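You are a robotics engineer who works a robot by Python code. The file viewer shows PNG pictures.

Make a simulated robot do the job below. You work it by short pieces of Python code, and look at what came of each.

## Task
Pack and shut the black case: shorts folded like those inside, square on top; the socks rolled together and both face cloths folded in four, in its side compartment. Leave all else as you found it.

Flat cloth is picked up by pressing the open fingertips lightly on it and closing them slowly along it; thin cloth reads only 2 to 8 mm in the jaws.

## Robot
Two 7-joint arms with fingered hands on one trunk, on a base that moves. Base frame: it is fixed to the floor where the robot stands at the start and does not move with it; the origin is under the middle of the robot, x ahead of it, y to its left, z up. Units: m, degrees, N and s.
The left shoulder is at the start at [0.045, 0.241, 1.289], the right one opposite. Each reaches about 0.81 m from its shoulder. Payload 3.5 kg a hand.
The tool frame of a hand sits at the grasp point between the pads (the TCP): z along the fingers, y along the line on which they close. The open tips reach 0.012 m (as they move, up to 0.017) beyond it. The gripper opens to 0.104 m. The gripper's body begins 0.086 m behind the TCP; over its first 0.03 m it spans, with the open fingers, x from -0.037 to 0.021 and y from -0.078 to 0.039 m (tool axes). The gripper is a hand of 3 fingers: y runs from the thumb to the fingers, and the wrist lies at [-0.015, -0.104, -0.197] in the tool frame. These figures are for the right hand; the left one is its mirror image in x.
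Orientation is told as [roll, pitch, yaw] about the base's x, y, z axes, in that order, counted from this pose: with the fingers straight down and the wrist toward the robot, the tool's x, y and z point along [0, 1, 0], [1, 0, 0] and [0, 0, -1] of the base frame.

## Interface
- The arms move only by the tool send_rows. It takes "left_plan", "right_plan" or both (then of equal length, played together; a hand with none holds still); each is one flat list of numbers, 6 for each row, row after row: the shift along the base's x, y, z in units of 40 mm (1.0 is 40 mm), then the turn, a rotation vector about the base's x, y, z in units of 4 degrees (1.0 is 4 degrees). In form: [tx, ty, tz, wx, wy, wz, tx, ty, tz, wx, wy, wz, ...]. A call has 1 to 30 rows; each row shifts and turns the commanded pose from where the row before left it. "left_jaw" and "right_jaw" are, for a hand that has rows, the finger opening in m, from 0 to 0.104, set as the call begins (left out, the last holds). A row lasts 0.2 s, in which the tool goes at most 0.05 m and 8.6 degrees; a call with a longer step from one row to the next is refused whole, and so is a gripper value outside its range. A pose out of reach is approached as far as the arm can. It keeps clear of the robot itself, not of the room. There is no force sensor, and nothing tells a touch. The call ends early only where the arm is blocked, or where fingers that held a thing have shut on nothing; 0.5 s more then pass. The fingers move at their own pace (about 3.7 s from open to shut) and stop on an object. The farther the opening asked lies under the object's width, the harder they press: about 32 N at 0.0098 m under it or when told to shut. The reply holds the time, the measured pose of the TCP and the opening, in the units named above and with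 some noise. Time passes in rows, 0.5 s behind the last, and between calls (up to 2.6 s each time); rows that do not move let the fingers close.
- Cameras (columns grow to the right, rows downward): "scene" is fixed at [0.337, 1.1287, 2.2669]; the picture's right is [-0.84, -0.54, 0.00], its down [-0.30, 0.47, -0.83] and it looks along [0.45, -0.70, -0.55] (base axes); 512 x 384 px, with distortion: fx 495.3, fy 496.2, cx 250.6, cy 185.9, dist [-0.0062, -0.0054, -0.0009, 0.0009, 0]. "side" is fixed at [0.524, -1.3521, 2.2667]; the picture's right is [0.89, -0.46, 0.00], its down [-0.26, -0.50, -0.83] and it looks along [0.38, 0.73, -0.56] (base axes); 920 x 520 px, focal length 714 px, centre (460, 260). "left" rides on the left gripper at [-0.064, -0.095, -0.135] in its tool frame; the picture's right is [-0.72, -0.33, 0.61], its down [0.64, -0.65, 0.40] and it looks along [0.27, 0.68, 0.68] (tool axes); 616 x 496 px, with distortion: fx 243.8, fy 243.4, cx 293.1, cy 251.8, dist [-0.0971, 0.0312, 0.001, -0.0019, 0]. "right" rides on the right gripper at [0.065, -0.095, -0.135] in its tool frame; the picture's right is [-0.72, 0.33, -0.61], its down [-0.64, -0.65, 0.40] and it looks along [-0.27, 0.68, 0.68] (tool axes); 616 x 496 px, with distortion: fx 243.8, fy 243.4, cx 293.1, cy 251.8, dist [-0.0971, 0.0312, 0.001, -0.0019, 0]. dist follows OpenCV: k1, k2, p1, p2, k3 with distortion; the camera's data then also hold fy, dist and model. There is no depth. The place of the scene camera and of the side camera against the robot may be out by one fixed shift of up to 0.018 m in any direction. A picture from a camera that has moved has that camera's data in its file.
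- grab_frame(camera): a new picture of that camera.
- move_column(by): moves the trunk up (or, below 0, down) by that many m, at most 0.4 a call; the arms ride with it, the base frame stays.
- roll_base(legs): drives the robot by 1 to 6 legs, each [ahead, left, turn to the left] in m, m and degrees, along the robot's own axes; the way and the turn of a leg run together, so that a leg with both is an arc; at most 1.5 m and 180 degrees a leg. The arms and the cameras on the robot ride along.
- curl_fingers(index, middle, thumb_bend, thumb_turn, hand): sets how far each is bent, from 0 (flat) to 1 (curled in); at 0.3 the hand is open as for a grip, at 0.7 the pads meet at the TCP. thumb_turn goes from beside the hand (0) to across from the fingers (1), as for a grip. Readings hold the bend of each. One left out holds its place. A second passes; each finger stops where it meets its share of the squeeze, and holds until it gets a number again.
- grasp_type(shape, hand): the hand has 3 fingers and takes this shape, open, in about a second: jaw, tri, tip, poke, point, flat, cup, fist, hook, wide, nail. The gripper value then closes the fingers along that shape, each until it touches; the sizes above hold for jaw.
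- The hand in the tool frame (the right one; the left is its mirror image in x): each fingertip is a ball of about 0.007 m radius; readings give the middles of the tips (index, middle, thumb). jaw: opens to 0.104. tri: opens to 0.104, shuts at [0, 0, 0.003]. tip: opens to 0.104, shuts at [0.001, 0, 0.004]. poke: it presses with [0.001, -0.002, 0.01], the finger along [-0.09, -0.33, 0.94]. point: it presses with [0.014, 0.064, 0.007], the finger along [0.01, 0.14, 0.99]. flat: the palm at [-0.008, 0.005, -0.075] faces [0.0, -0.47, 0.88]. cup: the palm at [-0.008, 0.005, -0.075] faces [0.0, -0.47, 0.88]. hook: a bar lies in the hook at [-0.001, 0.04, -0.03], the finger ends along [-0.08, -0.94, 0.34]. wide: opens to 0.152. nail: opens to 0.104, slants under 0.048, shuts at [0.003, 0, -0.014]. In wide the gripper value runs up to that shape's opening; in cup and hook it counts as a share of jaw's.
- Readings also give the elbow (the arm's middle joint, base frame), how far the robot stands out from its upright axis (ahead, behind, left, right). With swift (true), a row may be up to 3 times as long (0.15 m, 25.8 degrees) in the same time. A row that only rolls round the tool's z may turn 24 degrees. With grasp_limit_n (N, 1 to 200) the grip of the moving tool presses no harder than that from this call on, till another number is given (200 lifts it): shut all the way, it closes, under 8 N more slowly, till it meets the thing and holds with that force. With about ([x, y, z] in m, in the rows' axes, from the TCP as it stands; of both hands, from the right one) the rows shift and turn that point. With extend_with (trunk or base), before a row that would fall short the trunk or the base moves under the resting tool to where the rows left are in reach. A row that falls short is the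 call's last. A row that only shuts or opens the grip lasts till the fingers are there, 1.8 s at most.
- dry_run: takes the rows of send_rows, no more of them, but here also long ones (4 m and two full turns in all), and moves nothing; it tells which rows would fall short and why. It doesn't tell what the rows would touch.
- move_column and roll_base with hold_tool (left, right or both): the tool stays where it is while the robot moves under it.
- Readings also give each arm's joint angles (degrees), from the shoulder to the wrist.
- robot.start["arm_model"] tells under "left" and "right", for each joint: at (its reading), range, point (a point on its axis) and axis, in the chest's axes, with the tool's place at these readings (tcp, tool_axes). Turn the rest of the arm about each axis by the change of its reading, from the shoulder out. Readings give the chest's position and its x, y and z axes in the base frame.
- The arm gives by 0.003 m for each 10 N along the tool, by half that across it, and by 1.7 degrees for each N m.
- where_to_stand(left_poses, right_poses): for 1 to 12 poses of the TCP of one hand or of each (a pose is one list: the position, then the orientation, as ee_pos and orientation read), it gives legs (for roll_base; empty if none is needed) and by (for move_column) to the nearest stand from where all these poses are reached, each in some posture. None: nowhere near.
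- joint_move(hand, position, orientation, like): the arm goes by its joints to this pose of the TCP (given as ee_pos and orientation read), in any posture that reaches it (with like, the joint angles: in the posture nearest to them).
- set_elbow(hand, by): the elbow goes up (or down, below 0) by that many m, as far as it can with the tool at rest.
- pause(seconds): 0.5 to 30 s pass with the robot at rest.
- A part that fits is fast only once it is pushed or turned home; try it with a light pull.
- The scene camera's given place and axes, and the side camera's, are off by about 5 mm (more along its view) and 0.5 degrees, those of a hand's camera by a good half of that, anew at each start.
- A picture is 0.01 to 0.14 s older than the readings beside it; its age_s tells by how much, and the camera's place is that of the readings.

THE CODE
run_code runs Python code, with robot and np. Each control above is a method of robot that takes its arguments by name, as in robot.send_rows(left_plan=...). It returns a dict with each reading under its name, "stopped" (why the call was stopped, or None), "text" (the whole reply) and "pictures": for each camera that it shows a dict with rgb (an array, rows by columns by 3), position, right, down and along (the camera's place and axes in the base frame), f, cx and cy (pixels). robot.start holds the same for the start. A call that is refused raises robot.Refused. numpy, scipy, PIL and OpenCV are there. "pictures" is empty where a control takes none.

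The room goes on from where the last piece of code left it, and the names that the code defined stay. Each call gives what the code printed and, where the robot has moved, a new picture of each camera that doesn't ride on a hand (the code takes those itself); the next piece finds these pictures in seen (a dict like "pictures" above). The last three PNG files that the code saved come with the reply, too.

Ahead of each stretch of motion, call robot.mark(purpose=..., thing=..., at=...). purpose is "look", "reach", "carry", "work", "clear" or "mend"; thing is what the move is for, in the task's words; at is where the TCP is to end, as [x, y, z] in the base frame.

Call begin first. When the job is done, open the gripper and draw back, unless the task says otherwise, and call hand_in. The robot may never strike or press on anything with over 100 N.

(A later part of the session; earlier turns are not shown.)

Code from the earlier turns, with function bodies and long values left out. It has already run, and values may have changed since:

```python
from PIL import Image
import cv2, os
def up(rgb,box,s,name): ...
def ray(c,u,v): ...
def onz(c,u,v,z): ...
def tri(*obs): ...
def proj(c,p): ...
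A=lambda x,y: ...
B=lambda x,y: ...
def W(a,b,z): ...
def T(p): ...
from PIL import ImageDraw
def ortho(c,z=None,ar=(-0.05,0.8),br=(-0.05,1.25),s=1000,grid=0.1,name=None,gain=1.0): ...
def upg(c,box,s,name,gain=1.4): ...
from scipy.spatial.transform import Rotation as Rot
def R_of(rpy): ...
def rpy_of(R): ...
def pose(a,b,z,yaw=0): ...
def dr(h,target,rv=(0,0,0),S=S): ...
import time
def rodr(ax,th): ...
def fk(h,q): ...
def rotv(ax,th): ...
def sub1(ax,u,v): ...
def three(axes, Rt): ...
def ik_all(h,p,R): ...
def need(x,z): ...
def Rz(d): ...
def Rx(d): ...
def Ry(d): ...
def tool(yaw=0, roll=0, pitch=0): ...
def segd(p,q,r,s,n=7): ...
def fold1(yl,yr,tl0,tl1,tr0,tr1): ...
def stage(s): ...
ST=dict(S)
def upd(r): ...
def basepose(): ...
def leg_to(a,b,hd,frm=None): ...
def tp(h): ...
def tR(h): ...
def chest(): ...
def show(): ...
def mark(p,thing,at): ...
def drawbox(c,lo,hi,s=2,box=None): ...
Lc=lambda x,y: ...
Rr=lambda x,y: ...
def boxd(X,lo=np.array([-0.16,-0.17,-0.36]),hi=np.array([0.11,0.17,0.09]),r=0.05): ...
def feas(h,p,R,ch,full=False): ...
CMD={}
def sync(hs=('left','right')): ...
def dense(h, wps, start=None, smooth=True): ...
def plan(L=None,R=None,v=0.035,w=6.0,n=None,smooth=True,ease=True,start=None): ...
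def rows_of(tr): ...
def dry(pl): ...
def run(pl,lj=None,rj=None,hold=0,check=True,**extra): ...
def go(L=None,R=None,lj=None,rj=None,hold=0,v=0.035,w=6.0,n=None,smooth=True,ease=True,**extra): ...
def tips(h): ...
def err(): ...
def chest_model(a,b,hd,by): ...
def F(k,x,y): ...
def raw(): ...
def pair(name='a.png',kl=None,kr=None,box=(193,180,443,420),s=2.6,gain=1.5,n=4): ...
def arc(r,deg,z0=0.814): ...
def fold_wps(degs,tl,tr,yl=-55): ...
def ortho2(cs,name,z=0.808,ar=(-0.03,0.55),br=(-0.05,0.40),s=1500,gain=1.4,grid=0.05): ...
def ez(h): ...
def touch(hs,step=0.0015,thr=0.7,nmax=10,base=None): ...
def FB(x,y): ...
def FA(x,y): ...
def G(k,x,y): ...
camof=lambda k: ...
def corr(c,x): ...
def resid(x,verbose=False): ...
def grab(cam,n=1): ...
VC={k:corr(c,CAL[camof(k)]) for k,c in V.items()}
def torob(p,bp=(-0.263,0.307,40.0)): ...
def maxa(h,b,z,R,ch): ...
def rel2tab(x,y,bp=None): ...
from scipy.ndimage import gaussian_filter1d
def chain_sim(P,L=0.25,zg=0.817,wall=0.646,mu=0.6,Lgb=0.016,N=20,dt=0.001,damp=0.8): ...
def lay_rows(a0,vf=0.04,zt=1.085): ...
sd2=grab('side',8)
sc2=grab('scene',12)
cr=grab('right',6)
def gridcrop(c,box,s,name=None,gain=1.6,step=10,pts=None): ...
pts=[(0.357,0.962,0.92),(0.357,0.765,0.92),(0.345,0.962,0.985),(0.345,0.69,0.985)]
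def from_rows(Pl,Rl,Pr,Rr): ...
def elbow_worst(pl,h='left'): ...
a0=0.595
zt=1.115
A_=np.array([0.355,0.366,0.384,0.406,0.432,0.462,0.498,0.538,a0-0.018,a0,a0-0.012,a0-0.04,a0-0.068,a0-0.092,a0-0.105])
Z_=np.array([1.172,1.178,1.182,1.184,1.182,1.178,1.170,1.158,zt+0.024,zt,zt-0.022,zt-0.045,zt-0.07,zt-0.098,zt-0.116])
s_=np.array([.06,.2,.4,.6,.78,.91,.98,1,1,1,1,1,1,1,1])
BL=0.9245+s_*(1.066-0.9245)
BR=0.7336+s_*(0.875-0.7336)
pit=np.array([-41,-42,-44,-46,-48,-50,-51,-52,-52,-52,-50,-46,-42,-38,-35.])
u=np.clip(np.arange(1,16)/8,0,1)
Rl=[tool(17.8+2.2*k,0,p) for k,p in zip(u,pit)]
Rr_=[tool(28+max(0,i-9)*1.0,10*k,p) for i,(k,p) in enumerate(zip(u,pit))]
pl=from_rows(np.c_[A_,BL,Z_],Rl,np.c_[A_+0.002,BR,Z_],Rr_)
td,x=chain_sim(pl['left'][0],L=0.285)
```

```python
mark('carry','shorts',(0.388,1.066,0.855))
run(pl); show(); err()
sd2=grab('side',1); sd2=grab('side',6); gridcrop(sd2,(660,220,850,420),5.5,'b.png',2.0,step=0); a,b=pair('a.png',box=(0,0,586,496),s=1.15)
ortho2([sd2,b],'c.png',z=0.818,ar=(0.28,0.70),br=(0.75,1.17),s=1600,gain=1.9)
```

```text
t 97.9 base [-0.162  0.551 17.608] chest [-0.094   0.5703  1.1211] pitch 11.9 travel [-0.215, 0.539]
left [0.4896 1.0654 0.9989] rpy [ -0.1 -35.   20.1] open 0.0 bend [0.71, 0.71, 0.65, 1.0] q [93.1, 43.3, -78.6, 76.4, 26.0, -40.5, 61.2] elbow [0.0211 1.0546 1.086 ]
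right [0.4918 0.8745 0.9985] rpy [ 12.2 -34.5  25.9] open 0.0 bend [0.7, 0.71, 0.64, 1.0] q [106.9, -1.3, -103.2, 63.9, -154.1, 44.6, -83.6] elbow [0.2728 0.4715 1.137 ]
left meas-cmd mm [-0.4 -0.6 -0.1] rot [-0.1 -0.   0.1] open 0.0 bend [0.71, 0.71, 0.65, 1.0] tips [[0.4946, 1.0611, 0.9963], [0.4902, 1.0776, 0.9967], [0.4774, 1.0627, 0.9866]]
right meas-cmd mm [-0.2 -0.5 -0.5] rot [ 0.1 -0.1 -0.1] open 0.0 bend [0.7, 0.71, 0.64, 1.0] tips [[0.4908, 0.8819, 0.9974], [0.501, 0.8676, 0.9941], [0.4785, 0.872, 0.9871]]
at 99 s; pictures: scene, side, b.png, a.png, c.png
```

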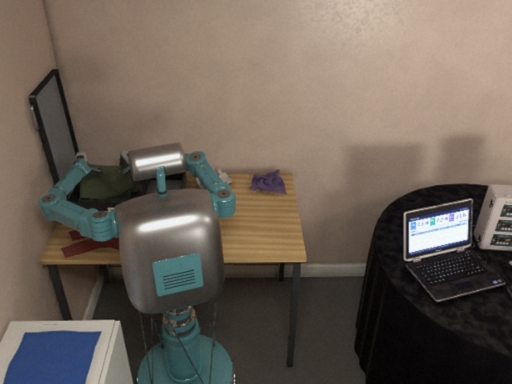

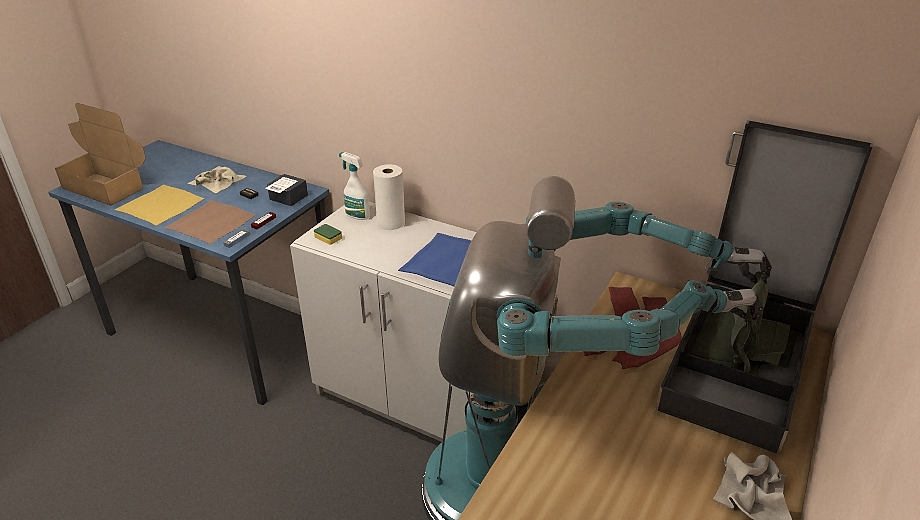

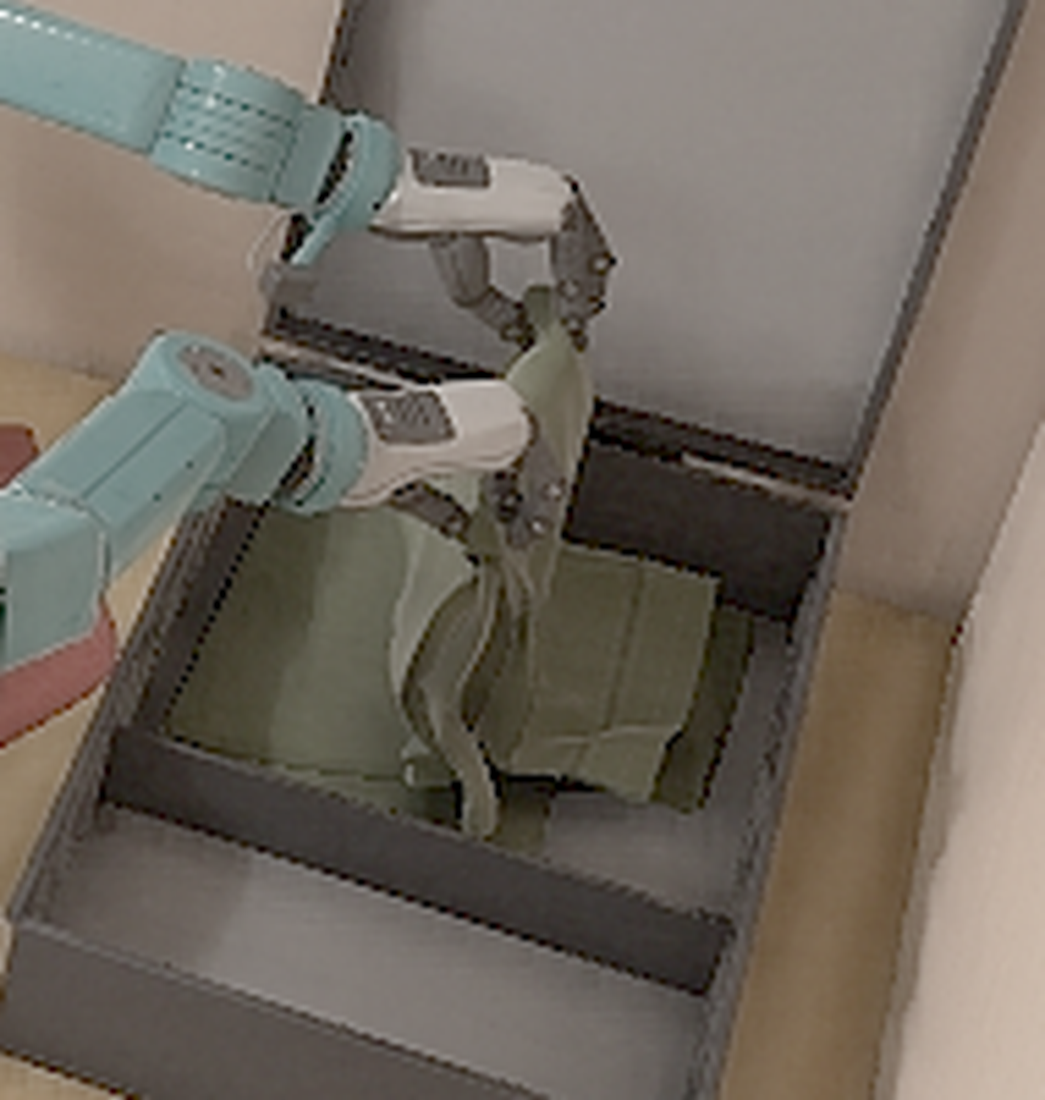

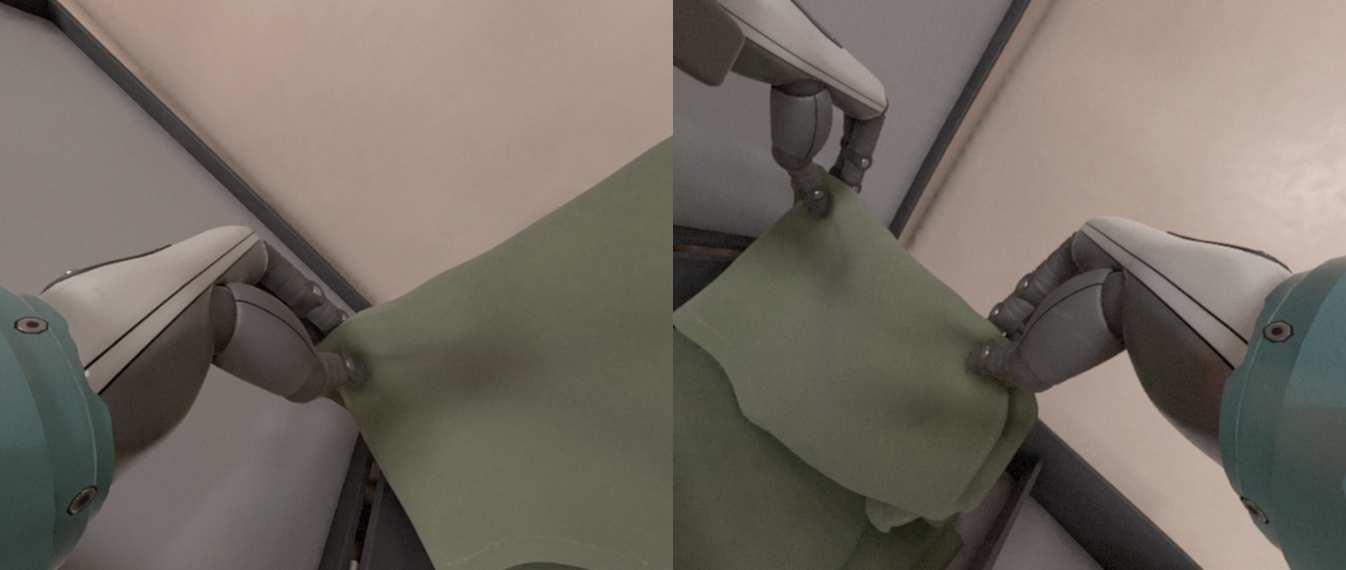

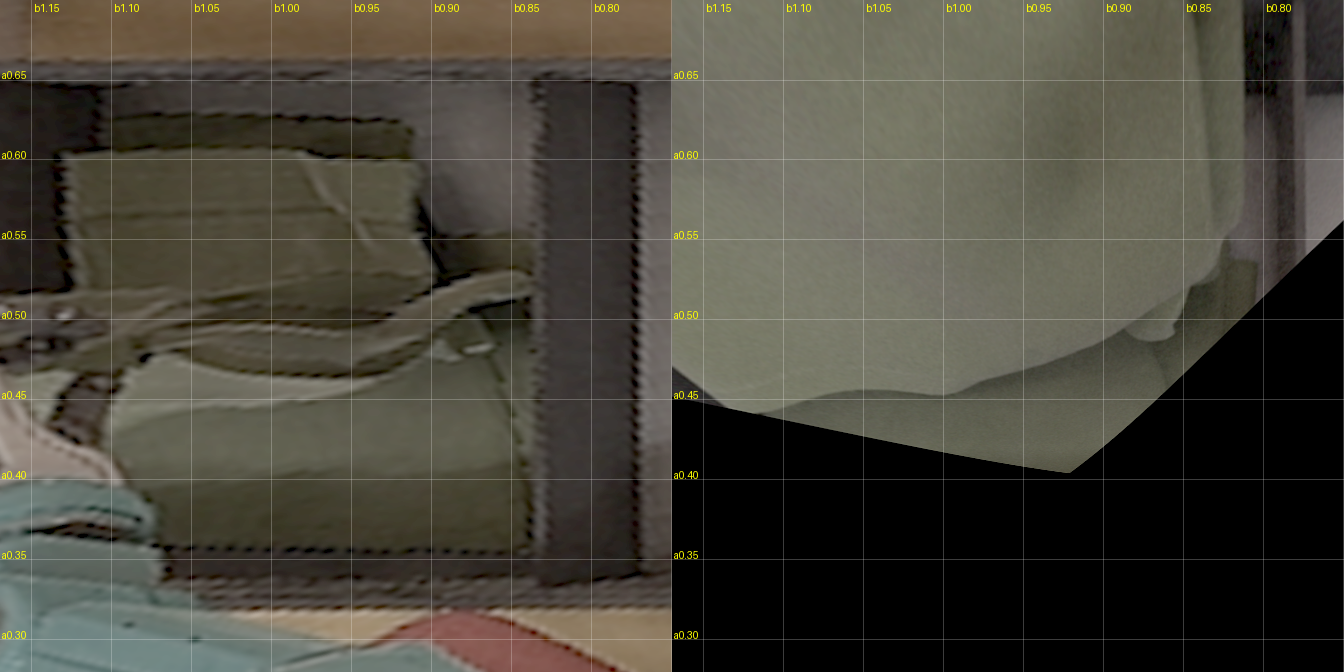

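```python
def stroke(As,Zs): return np.c_[As,np.zeros(len(As)),Zs]
C={'A':([0.47,0.512,0.556,0.595,0.595,0.582,0.562,0.535,0.505,0.475],[1.128,1.128,1.126,1.118,1.078,1.042,1.008,0.975,0.945,0.915]),
'B':([0.50,0.548,0.595,0.595,0.582,0.562,0.535,0.505,0.475],[1.128,1.128,1.122,1.085,1.045,1.008,0.975,0.945,0.915]),
'C':([0.50,0.548,0.595,0.595,0.590,0.572,0.545,0.512,0.48],[1.135,1.135,1.13,1.10,1.055,1.015,0.98,0.95,0.92]),
'D':([0.47,0.515,0.56,0.595,0.590,0.575,0.555,0.53,0.50,0.47],[1.128,1.128,1.124,1.10,1.06,1.03,1.0,0.972,0.942,0.912])}
for k,(As,Zs) in C.items():
    o=[]
    for L,dm in((0.272,0.8),(0.285,0.8),(0.272,3),(0.285,3)):
        td,x=chain_sim(stroke(As,Zs),L=L,damp=dm); o.append((td[1],round(x[-1,0],3),round(x[:,0].max(),3)))
    td,x=chain_sim(stroke(As,Zs),L=0.192,damp=1.5)
    print(k,np.array(o).tolist(),'legs',td[1],x[-1,0].round(3),x[:,0].max().round(3))
P1=pl['left'][0]
print('first try',[chain_sim(P1,L=L,damp=dm)[1][-1,0].round(3) for L,dm in((0.272,0.8),(0.272,3),(0.285,3))],chain_sim(P1,L=0.192,damp=1.5)[1][-1,0])
```

```text
A [[0.646, 0.633, 0.633], [0.641, 0.637, 0.637], [0.622, 0.616, 0.643], [0.605, 0.6, 0.643]] legs 0.555 0.558 0.558
B [[0.646, 0.644, 0.644], [0.63, 0.628, 0.642], [0.622, 0.615, 0.643], [0.593, 0.588, 0.645]] legs 0.534 0.538 0.538
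C [[0.646, 0.643, 0.643], [0.646, 0.644, 0.644], [0.638, 0.645, 0.645], [0.62, 0.616, 0.645]] legs 0.547 0.535 0.564
D [[0.64, 0.637, 0.637], [0.617, 0.605, 0.634], [0.605, 0.599, 0.64], [0.581, 0.579, 0.636]] legs 0.548 0.552 0.552
first try [np.float64(0.596), np.float64(0.606), np.float64(0.603)] 0.5062207449889919
at 99 s; pictures: none, as the robot has not moved
```

```python
mark('mend','shorts',(0.485,1.064,0.918))
RLs=lambda p: tool(20,0,p); RRs=lambda p,y=28: tool(y,10,p)
go([((0.525,1.064,1.06),RLs(-44)),((0.50,1.064,1.135),RLs(-50))],[((0.527,0.873,1.06),RRs(-44,30)),((0.502,0.873,1.135),RRs(-50))],v=0.02)
As=np.array([0.548,0.595,0.595,0.592,0.580,0.555,0.522,0.492,0.475]); Zs=np.array([1.135,1.13,1.10,1.056,1.014,0.978,0.948,0.924,0.912]); pit=[-51,-52,-52,-52,-49,-44,-38,-32,-27]
pl=from_rows(np.c_[As,np.full(9,1.064),Zs],[RLs(p) for p in pit],np.c_[As+0.002,np.full(9,0.873),Zs],[RRs(p,28+max(0,i-3)) for i,p in enumerate(pit)]); print(dry(pl)); show()
```

```text
left max step 0.048 6.0
right max step 0.048 6.3
every row is in reach
t 100.9 base [-0.162  0.551 17.608] chest [-0.0936  0.5703  1.1207] pitch 11.9 travel [-0.215, 0.539]
left [0.5    1.0635 1.1348] rpy [ -0.2 -50.1  20.1] open 0.0 bend [0.71, 0.71, 0.65, 1.0] q [100.6, 43.5, -75.2, 78.9, 17.6, -40.3, 65.3] elbow [0.0222 1.0563 1.118 ]
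right [0.5021 0.8731 1.1348] rpy [ 15.3 -49.1  16.4] open 0.0 bend [0.7, 0.71, 0.64, 1.0] q [113.7, -2.4, -96.0, 65.2, -163.7, 56.0, -81.0] elbow [0.2661 0.4759 1.175 ]
at 101 s; pictures: scene, side
```

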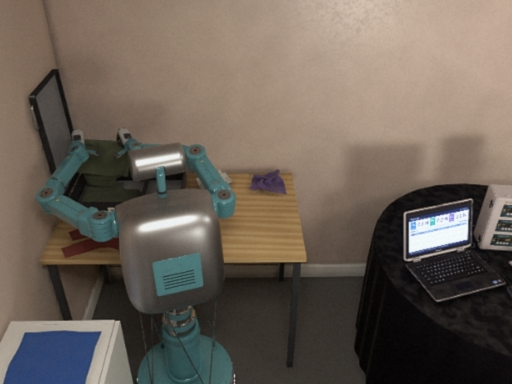

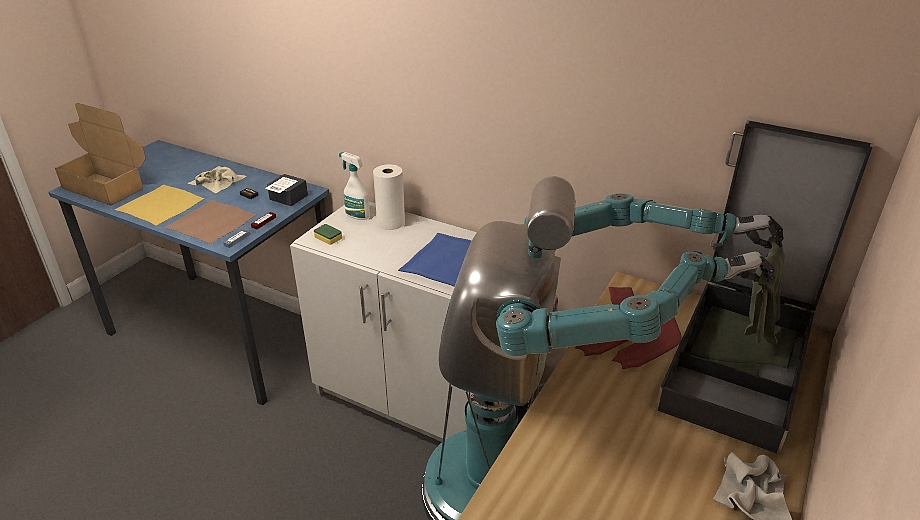

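```python
s1=grab('side',1); ims=[]
for i in range(12):
    s1=grab('side',1)
    if i%3==2: ims.append(gridcrop(s1,(720,230,820,380),3.2,None,2.0,step=0))
im=Image.new('RGB',(1280,480)); [im.paste(x,(320*i,0)) for i,x in enumerate(ims)]; im.save('a.png')
d=np.abs(np.array(ims[-1],float)-np.array(ims[-2],float)).mean(); print('diff',d)
```

```text
diff 2.8578819444444443
at 104 s; pictures: a.png
```

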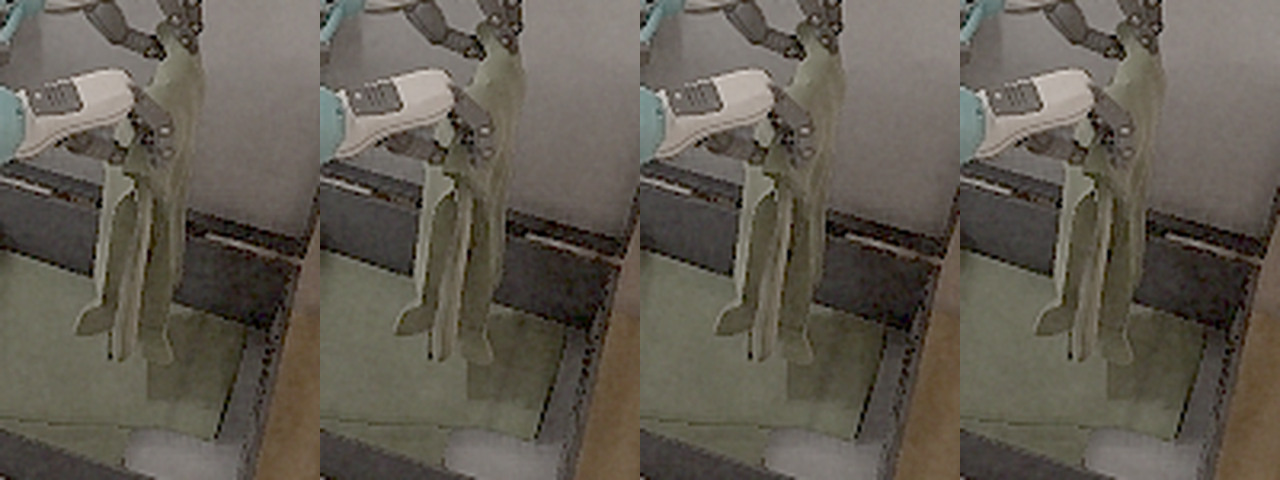

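```python
mark('carry','shorts',(0.388,1.064,0.855))
t0=ST['clock']; run(pl); show()
sd2=grab('side',1); sd2=grab('side',6); gridcrop(sd2,(660,240,850,420),6,'b.png',2.0,step=0); a,b=pair('a.png',box=(0,0,586,496),s=1.15)
ortho2([sd2,b],'c.png',z=0.818,ar=(0.28,0.70),br=(0.75,1.17),s=1600,gain=1.9)
```

```text
t 106.1 base [-0.162  0.551 17.608] chest [-0.0938  0.5701  1.1204] pitch 11.9 travel [-0.215, 0.539]
left [0.4747 1.0633 0.9123] rpy [  0.1 -27.3  19.7] open 0.0 bend [0.71, 0.71, 0.65, 1.0] q [87.8, 42.6, -81.0, 73.9, 28.5, -38.6, 60.3] elbow [0.0203 1.0515 1.062 ]
right [0.4766 0.8727 0.9127] rpy [ 11.3 -26.7  28. ] open 0.0 bend [0.71, 0.71, 0.64, 1.0] q [100.9, -3.3, -106.5, 60.0, -150.4, 40.9, -85.8] elbow [0.2693 0.4808 1.103 ]
at 107 s; pictures: scene, side, b.png, a.png, c.png
```

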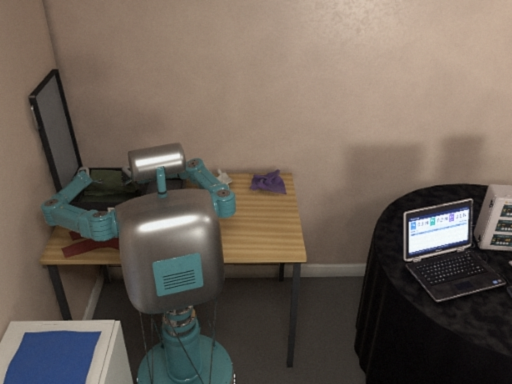

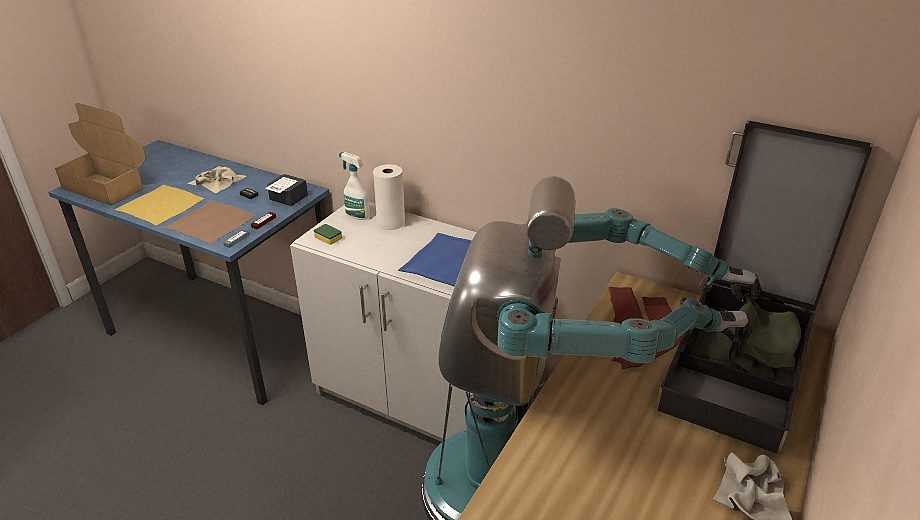

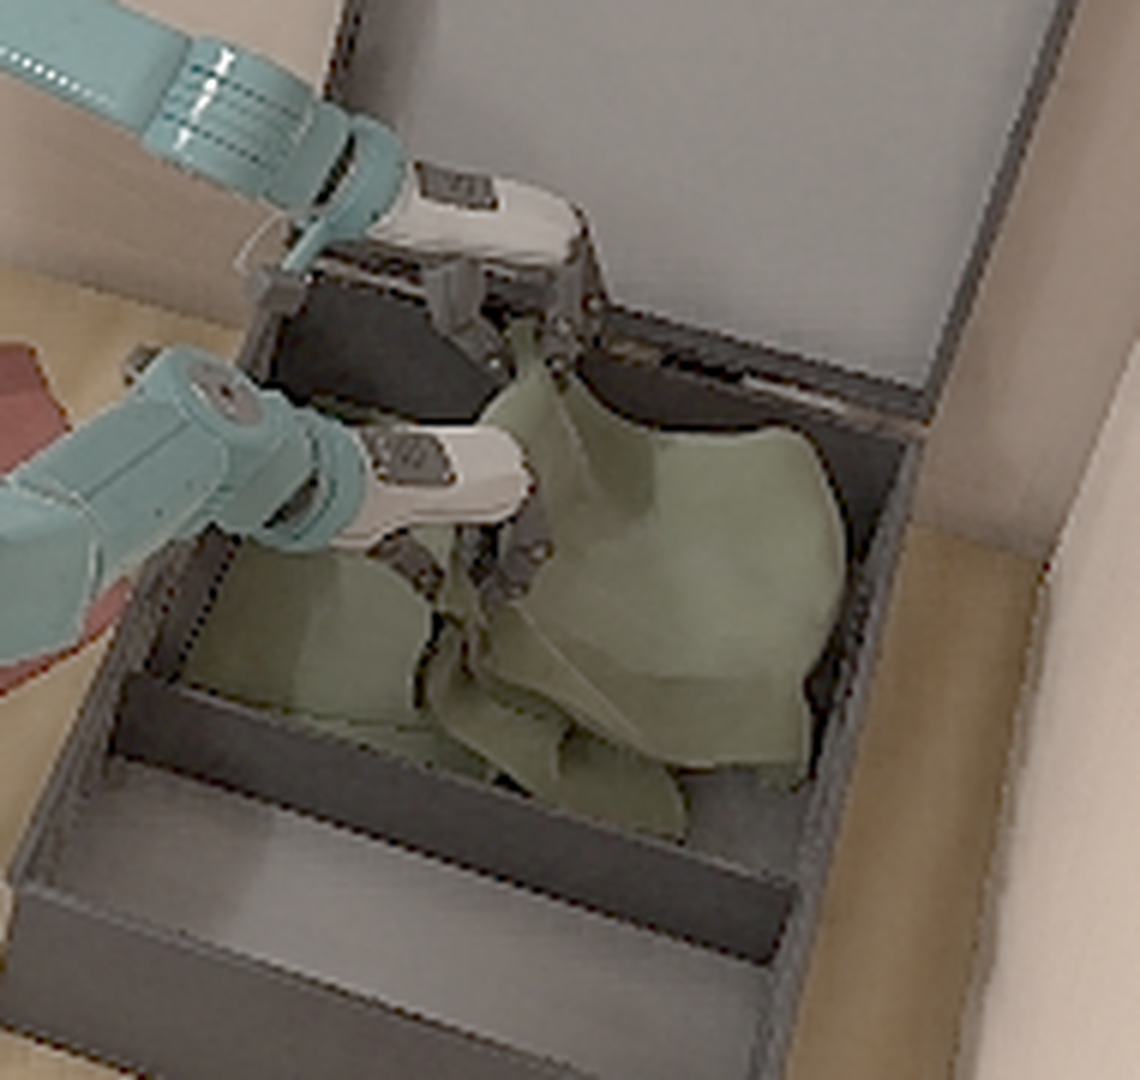

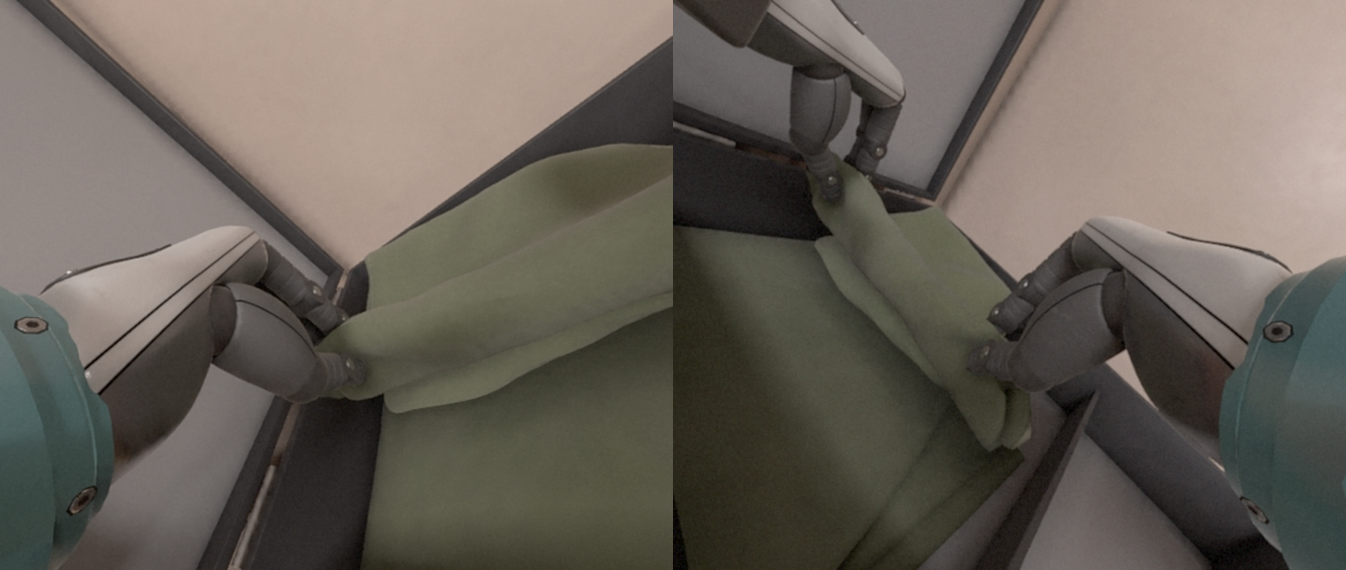

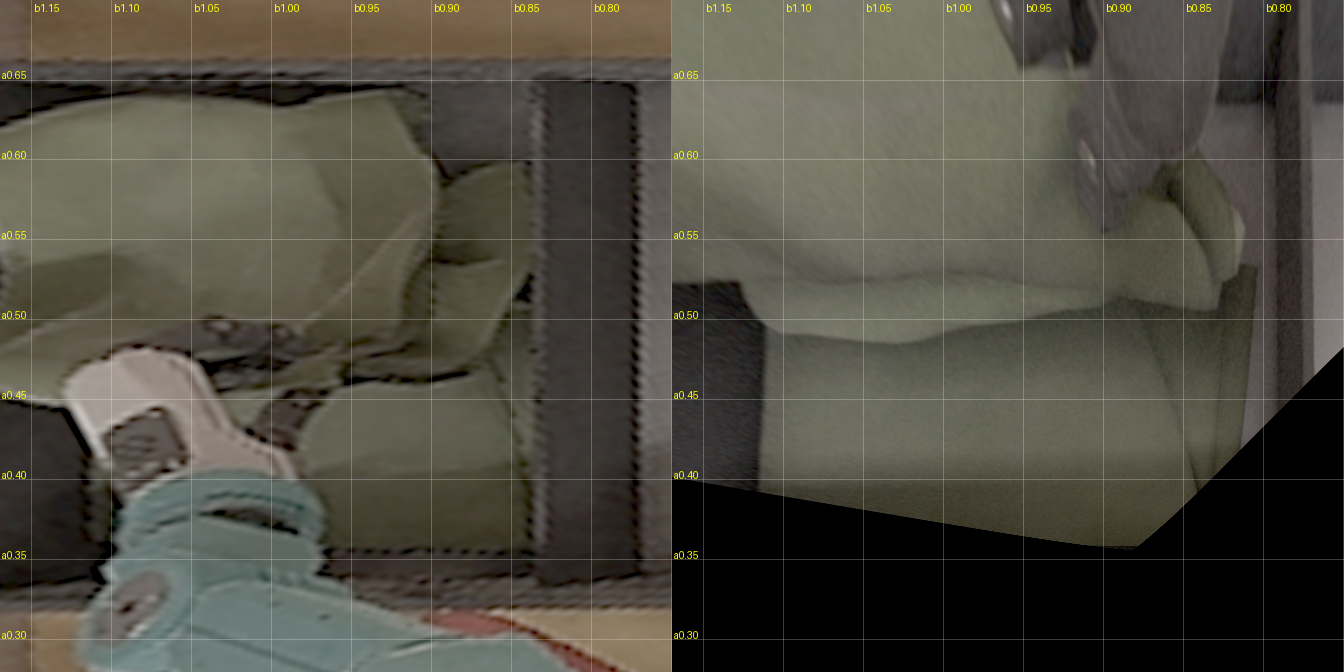

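```python
def chain_batch(As,Zs,L,damp,zg=0.817,wall=0.646,mu=0.6,Lgb=0.018,N=14,dt=0.002,tail=0.7,tau=0.08,keep=False):
    # As,Zs: (B,n); L,damp: (B,)
    Bn,n=As.shape; t=np.arange(0,0.2*(n-1)+tail,dt); tt=0.2*np.arange(n)
    Wm=np.stack([np.interp(t-0.25,tt,np.eye(n)[i]) for i in range(n)],1); Wm=gaussian_filter1d(Wm,tau/dt,axis=0,mode='nearest')
    HA=Wm@As.T; HZ=Wm@Zs.T; l=(L/N)[None,:]
    x=np.repeat(HA[:1],N+1,0); z=HZ[:1]-np.arange(N+1)[:,None]*l; vx=np.zeros_like(x); vz=np.zeros_like(x); Bk=9.81*Lgb**3/l**4
    for k in range(len(t)):
        for p,v,g in((x,vx,0),(z,vz,-9.81)):
            c=p[:-2]-2*p[1:-1]+p[2:]; f=np.zeros_like(p); f[:-2]-=c; f[1:-1]+=2*c; f[2:]-=c; v+=dt*(Bk*f+g-damp*v)
        X=x+dt*vx; Z=z+dt*vz; X[0]=HA[k]; Z[0]=HZ[k]
        for it in range(5):
            for s in(0,1):
                a_=slice(s,N,2); b_=slice(s+1,N+1,2); dx=X[b_]-X[a_]; dz=Z[b_]-Z[a_]; e=0.5*(1-l/np.sqrt(dx*dx+dz*dz)); dx*=e; dz*=e
                X[a_]+=dx; Z[a_]+=dz; X[b_]-=dx; Z[b_]-=dz; X[0]=HA[k]; Z[0]=HZ[k]
            pen=np.maximum(zg-Z,0); Z+=pen; X-=np.clip(X-x,-mu*pen,mu*pen); np.minimum(X,wall,out=X)
        vx=(X-x)/dt; vz=(Z-z)/dt; x,z=X,Z
    return x,z
P2=pl['left'][0]
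import itertools
combos=list(itertools.product((0.275,0.285,0.295),(1,2,3,4.5)))
Ls=np.array([c[0] for c in combos]); Ds=np.array([c[1] for c in combos]); t=time.time()
for Pq in(P1,P2):
    x,z=chain_batch(np.tile(Pq[:,0],(12,1)),np.tile(Pq[:,2],(12,1)),Ls,Ds); print('tip',x[-1].round(3)); print('max',x.max(0).round(3))
    x,z=chain_batch(np.tile(Pq[:,0],(4,1)),np.tile(Pq[:,2],(4,1)),np.full(4,0.194),Ds[:4]); print(' legs',x[-1].round(3),x.max(0).round(3))
print(combos,time.time()-t,os.cpu_count())
```

```text
tip [0.604 0.608 0.609 0.607 0.616 0.615 0.599 0.594 0.603 0.597 0.595 0.579]
max [0.604 0.608 0.609 0.607 0.616 0.615 0.619 0.615 0.624 0.618 0.616 0.621]
 legs [0.508 0.506 0.506 0.508] [0.508 0.506 0.506 0.508]
tip [0.644 0.643 0.633 0.606 0.646 0.632 0.622 0.598 0.621 0.603 0.587 0.577]
max [0.644 0.643 0.633 0.645 0.646 0.646 0.642 0.639 0.642 0.645 0.646 0.64 ]
 legs [0.525 0.563 0.573 0.584] [0.566 0.563 0.573 0.584]
[(0.275, 1), (0.275, 2), (0.275, 3), (0.275, 4.5), (0.285, 1), (0.285, 2), (0.285, 3), (0.285, 4.5), (0.295, 1), (0.295, 2), (0.295, 3), (0.295, 4.5)] 1.4792985916137695 2
at 107 s; pictures: none, as the robot has not moved
```

```python
ENS=[(0.275,4.5),(0.281,3.5),(0.287,2.5),(0.272,3.0),(0.194,3.5)]
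def decode(U,smax):
    # U: (B,2*n) steps; start fixed
    n=U.shape[1]//2; d=U.reshape(len(U),2,n).copy(); nr=np.hypot(d[:,0],d[:,1]); d*=np.minimum(1,smax/np.maximum(nr,1e-9))[:,None]
    As=np.zeros((len(U),n+1)); As[:,0]=A0; Zs=Z0+np.concatenate([np.zeros((len(U),1)),np.cumsum(d[:,1],1)],1)
    for i in range(n): As[:,i+1]=np.minimum(As[:,i]+d[:,0,i],0.598)
    return As,Zs
def score(As,Zs,verbose=False):
    Bn=len(As); E=len(ENS)
    x,z=chain_batch(np.tile(As,(E,1)),np.tile(Zs,(E,1)),np.repeat([e[0] for e in ENS],Bn),np.repeat([e[1] for e in ENS],Bn))
    tip=x[-1].reshape(E,Bn); tuck=(x.max(0)-x[-1]).reshape(E,Bn)
    if verbose: print('tip',tip.T.round(3),'tuck',tuck.T.round(3))
    w=np.minimum(tip[:-1],0.635)-3*tuck[:-1]
    return 0.5*w.min(0)+0.5*w.mean(0)+0.5*(np.minimum(tip[-1],0.57)-3*tuck[-1])-0.5*np.hypot(As[:,-1]-0.475,Zs[:,-1]-0.93)
A0,Z0=0.45,1.135
mu_=np.array([[0.04,0.045,0.045,0.018,-0.012,-0.02,-0.025,-0.03,-0.035],[0,0,-0.004,-0.022,-0.028,-0.038,-0.04,-0.038,-0.035]]).ravel(); sg=np.full(18,0.009)
rng=np.random.default_rng(0); t=time.time()
while time.time()-t<50:
    U=mu_+sg*rng.standard_normal((120,18)); U[0]=mu_; As,Zs=decode(U,0.049); s=score(As,Zs); el=U[np.argsort(-s)[:15]]; mu_=el.mean(0); sg=0.6*sg+0.4*el.std(0)+0.0003
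As,Zs=decode(mu_[None],0.049); print(As.round(3),Zs.round(3),score(As,Zs,True))
```

```text
tip [[0.631 0.638 0.639 0.637 0.583]] tuck [[0. 0. 0. 0. 0.]]
[[0.45  0.499 0.548 0.597 0.598 0.598 0.586 0.557 0.512 0.476]] [[1.135 1.134 1.131 1.129 1.118 1.069 1.022 0.982 0.963 0.93 ]] [0.9168]
at 107 s; pictures: none, as the robot has not moved
```

```python
As=np.array([[0.45,0.499,0.548,0.596,0.597,0.595,0.575,0.540,0.503,0.470]]); Zs=np.array([[1.135,1.134,1.132,1.129,1.118,1.071,1.028,0.995,0.966,0.935]])
print(score(As,Zs,True))
mark('mend','shorts',(0.47,1.064,0.935))
go([((0.50,1.064,1.04),RLs(-42)),((0.45,1.064,1.135),RLs(-48))],[((0.502,0.873,1.04),RRs(-42,30)),((0.452,0.873,1.135),RRs(-48))],v=0.025)
pit=[-50,-51,-52,-52,-52,-49,-44,-38,-31]
pl=from_rows(np.c_[As[0,1:],np.full(9,1.064),Zs[0,1:]],[RLs(p) for p in pit],np.c_[As[0,1:]+0.001,np.full(9,0.873),Zs[0,1:]],[RRs(p,28+max(0,i-4)) for i,p in enumerate(pit)]); print(dry(pl)); show()
```

```text
tip [[0.629 0.637 0.645 0.634 0.571]] tuck [[0. 0. 0. 0. 0.]]
[0.9129]
left max step 0.049 7.0
right max step 0.049 7.2
every row is in reach
t 109.8 base [-0.162  0.551 17.608] chest [-0.0939  0.5702  1.121 ] pitch 11.9 travel [-0.215, 0.539]
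left [0.4495 1.0641 1.1356] rpy [ -0.4 -47.9  20.5] open 0.0 bend [0.71, 0.71, 0.65, 1.0] q [99.4, 52.2, -72.6, 92.5, 21.8, -46.9, 63.4] elbow [-0.0181  1.0787  1.117 ]
right [0.452  0.8729 1.1352] rpy [ 14.6 -46.8  17.2] open 0.0 bend [0.71, 0.71, 0.64, 1.0] q [116.8, -1.6, -96.0, 75.9, -159.4, 65.0, -79.8] elbow [0.2636 0.4702 1.191 ]
at 110 s; pictures: scene, side
```

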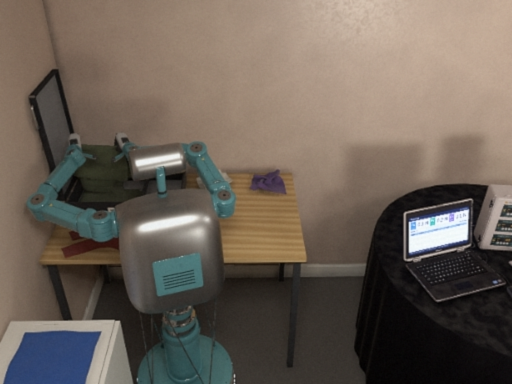

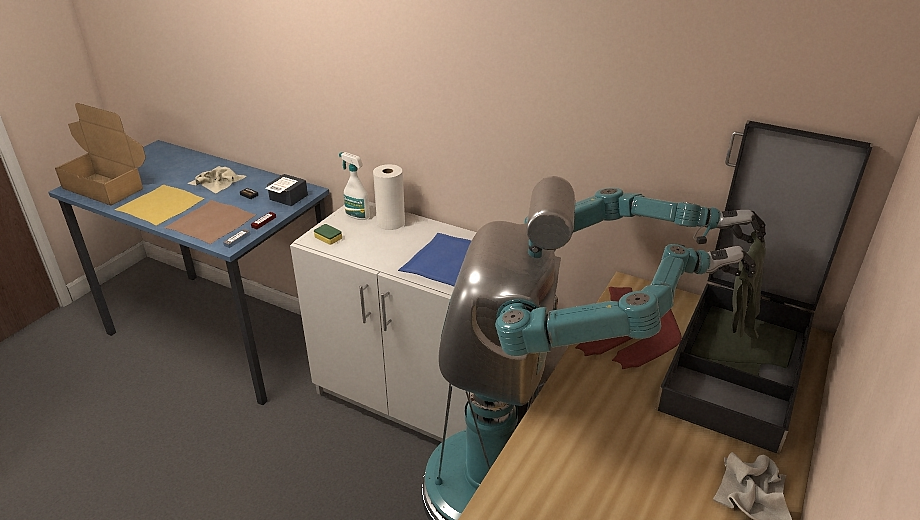

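```python
for i in range(4): s1=grab('side',1)
mark('carry','shorts',(0.388,1.064,0.855))
run(pl); show()
sd2=grab('side',1); sd2=grab('side',6); gridcrop(sd2,(660,240,850,420),6,'b.png',2.0,step=0); a,b=pair('a.png',box=(0,0,586,496),s=1.15)
ortho2([sd2,b],'c.png',z=0.818,ar=(0.28,0.70),br=(0.75,1.17),s=1600,gain=1.9)
```

```text
t 115.3 base [-0.162  0.551 17.608] chest [-0.094   0.5701  1.1208] pitch 11.9 travel [-0.215, 0.539]
left [0.4693 1.0637 0.9349] rpy [ -0.1 -31.6  20.2] open 0.0 bend [0.71, 0.71, 0.65, 1.0] q [85.4, 45.1, -76.7, 79.4, 21.7, -40.3, 63.9] elbow [0.008  1.0583 1.057 ]
right [0.4704 0.8725 0.9346] rpy [ 11.5 -30.7  25.9] open 0.0 bend [0.71, 0.71, 0.64, 1.0] q [101.8, -2.2, -105.3, 65.6, -157.0, 46.9, -80.2] elbow [0.2719 0.4756 1.1089]
at 117 s; pictures: scene, side, b.png, a.png, c.png
```

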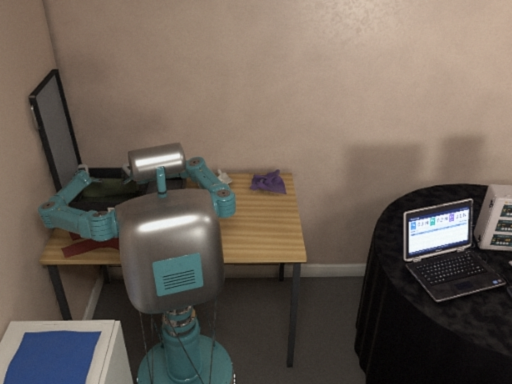

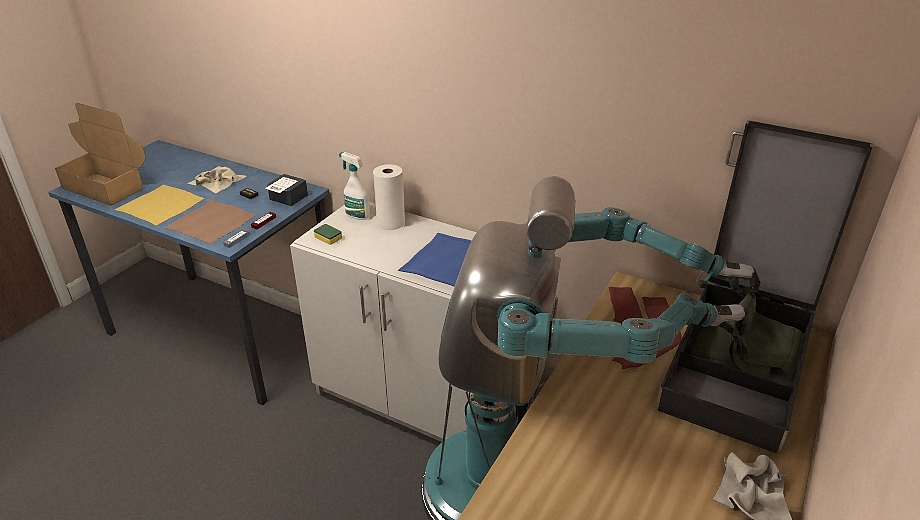

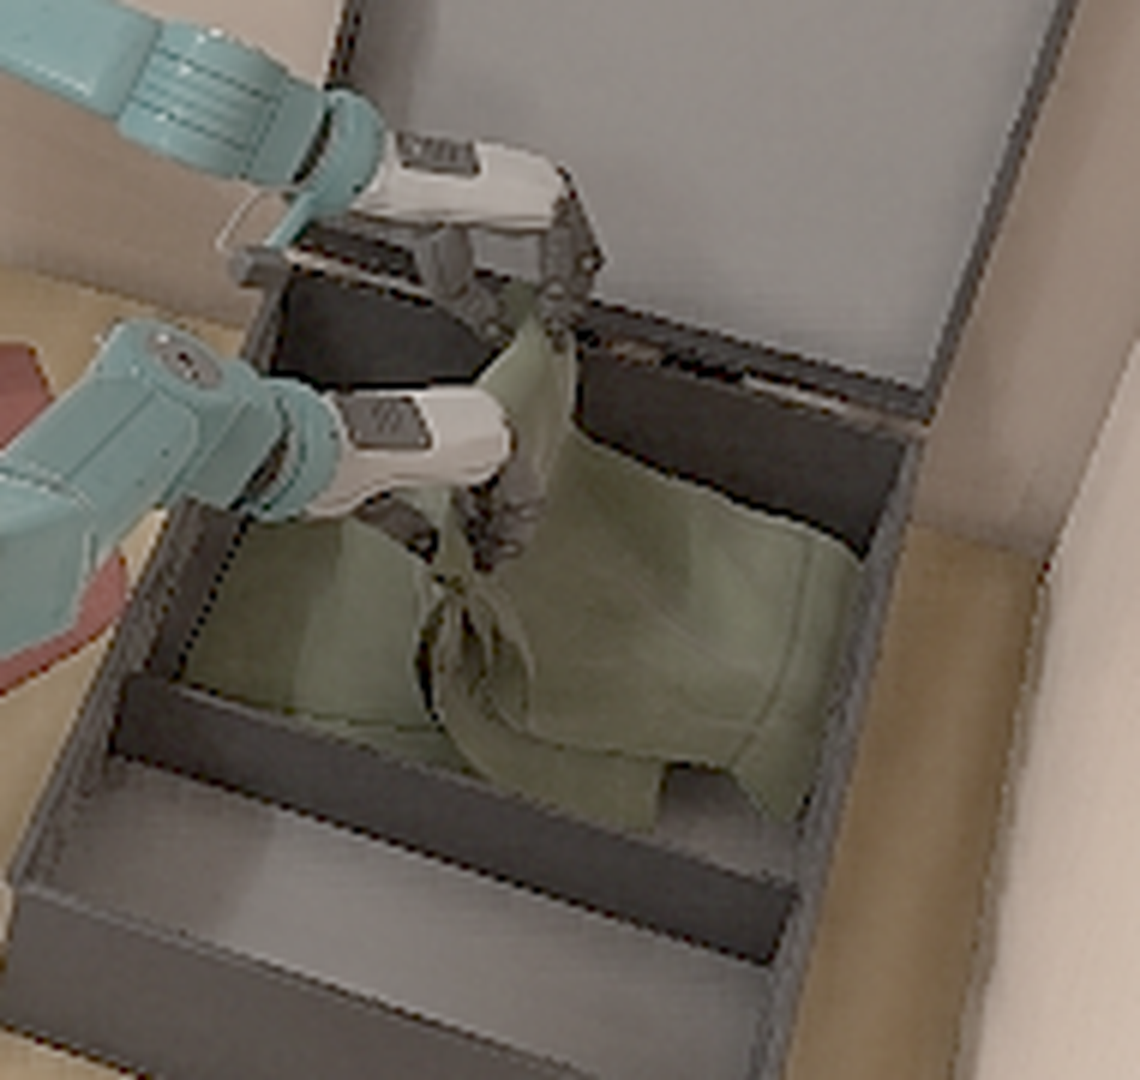

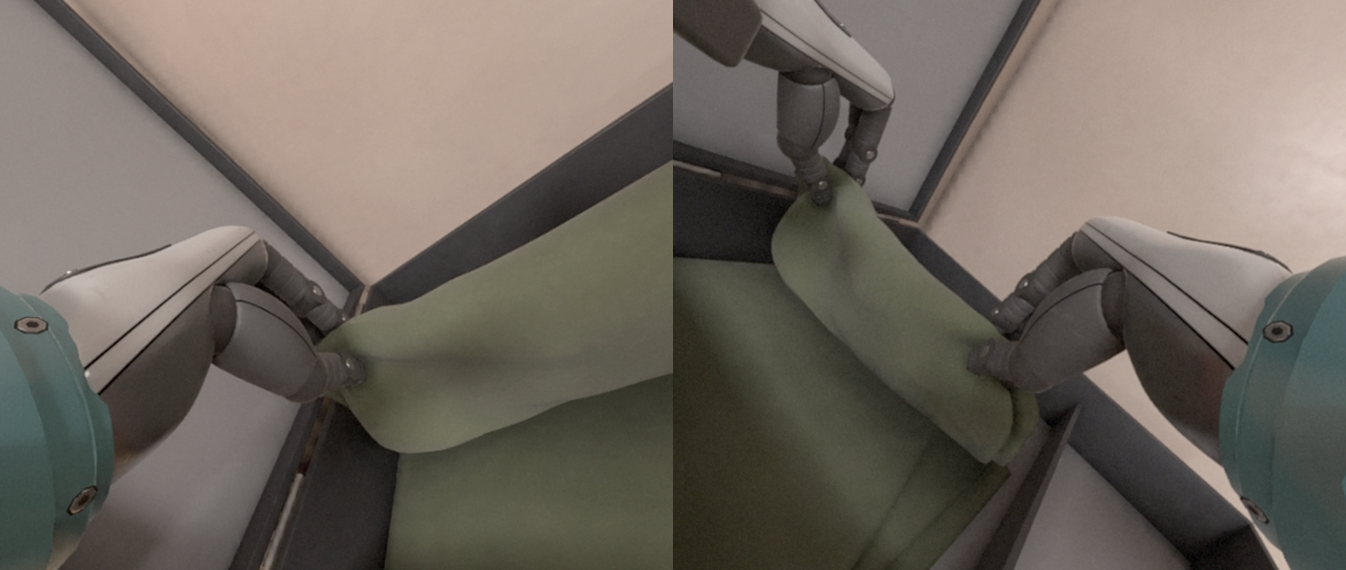

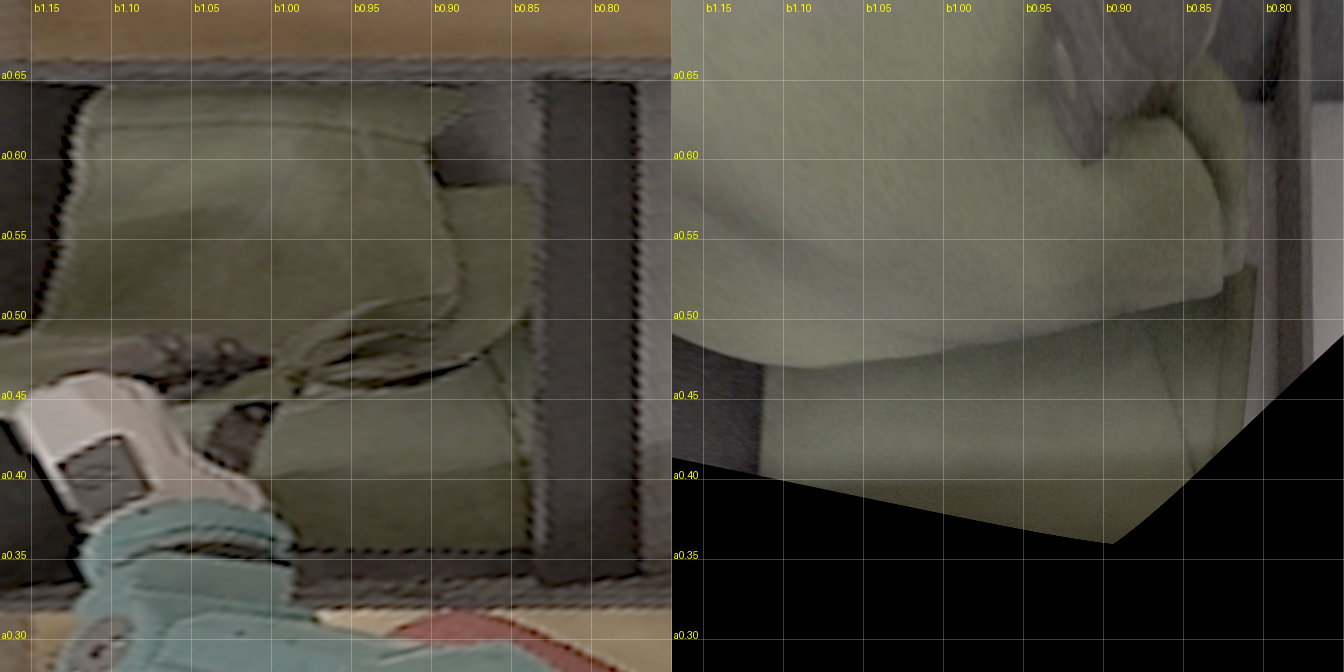

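```python
Lw=[((0.43,1.064,0.902),tool(24,3,-15)),((0.398,1.064,0.872),tool(28,6,2)),((0.396,1.064,0.853),tool(28,6,3))]
Rw=[((0.428,0.873,0.902),tool(37,8,-15)),((0.395,0.873,0.872),tool(42,6,2)),((0.393,0.873,0.853),tool(42,6,3))]
pl=plan(Lw,Rw,v=0.018); print(dry(pl),elbow_worst(pl)); run(pl); err(); show()
sd2=grab('side',1); sd2=grab('side',6); gridcrop(sd2,(660,240,850,420),6,'b.png',2.0,step=0); a,b=pair('a.png',box=(0,0,586,496),s=1.15)
ortho2([sd2,a],'c.png',z=0.822,ar=(0.28,0.70),br=(0.75,1.17),s=1600,gain=1.9)
```

```text
every row is in reach [1.061 1.061 1.062 1.061 1.059 1.057 1.053 1.045 1.043 1.042]
left meas-cmd mm [-0.5 -1.3  2. ] rot [-0.   0.  -0.3] open 0.0 bend [0.71, 0.71, 0.65, 1.0] tips [[0.3969, 1.0575, 0.8516], [0.3922, 1.0741, 0.8516], [0.3784, 1.0576, 0.8523]]
right meas-cmd mm [-1.4  1.6  1.7] rot [0.6 0.3 0.2] open 0.0 bend [0.71, 0.72, 0.64, 0.99] tips [[0.3874, 0.8803, 0.8524], [0.3972, 0.8654, 0.8498], [0.3755, 0.8658, 0.8519]]
t 121.6 base [-0.162  0.551 17.608] chest [-0.0944  0.5699  1.1216] pitch 11.8 travel [-0.215, 0.539]
left [0.3955 1.0627 0.855 ] rpy [ 6.  3. 28.] open 0.0 bend [0.71, 0.71, 0.65, 1.0] q [90.5, 39.1, -81.6, 68.4, 54.1, -65.8, 43.5] elbow [0.0371 1.0407 1.072 ]
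right [0.3916 0.8746 0.8547] rpy [ 6.6  2.8 42.5] open 0.0 bend [0.71, 0.72, 0.64, 0.99] q [94.1, -13.5, -90.3, 41.4, -110.9, 53.4, -141.9] elbow [0.2379 0.5262 1.079 ]
at 122 s; pictures: scene, side, b.png, a.png, c.png
```

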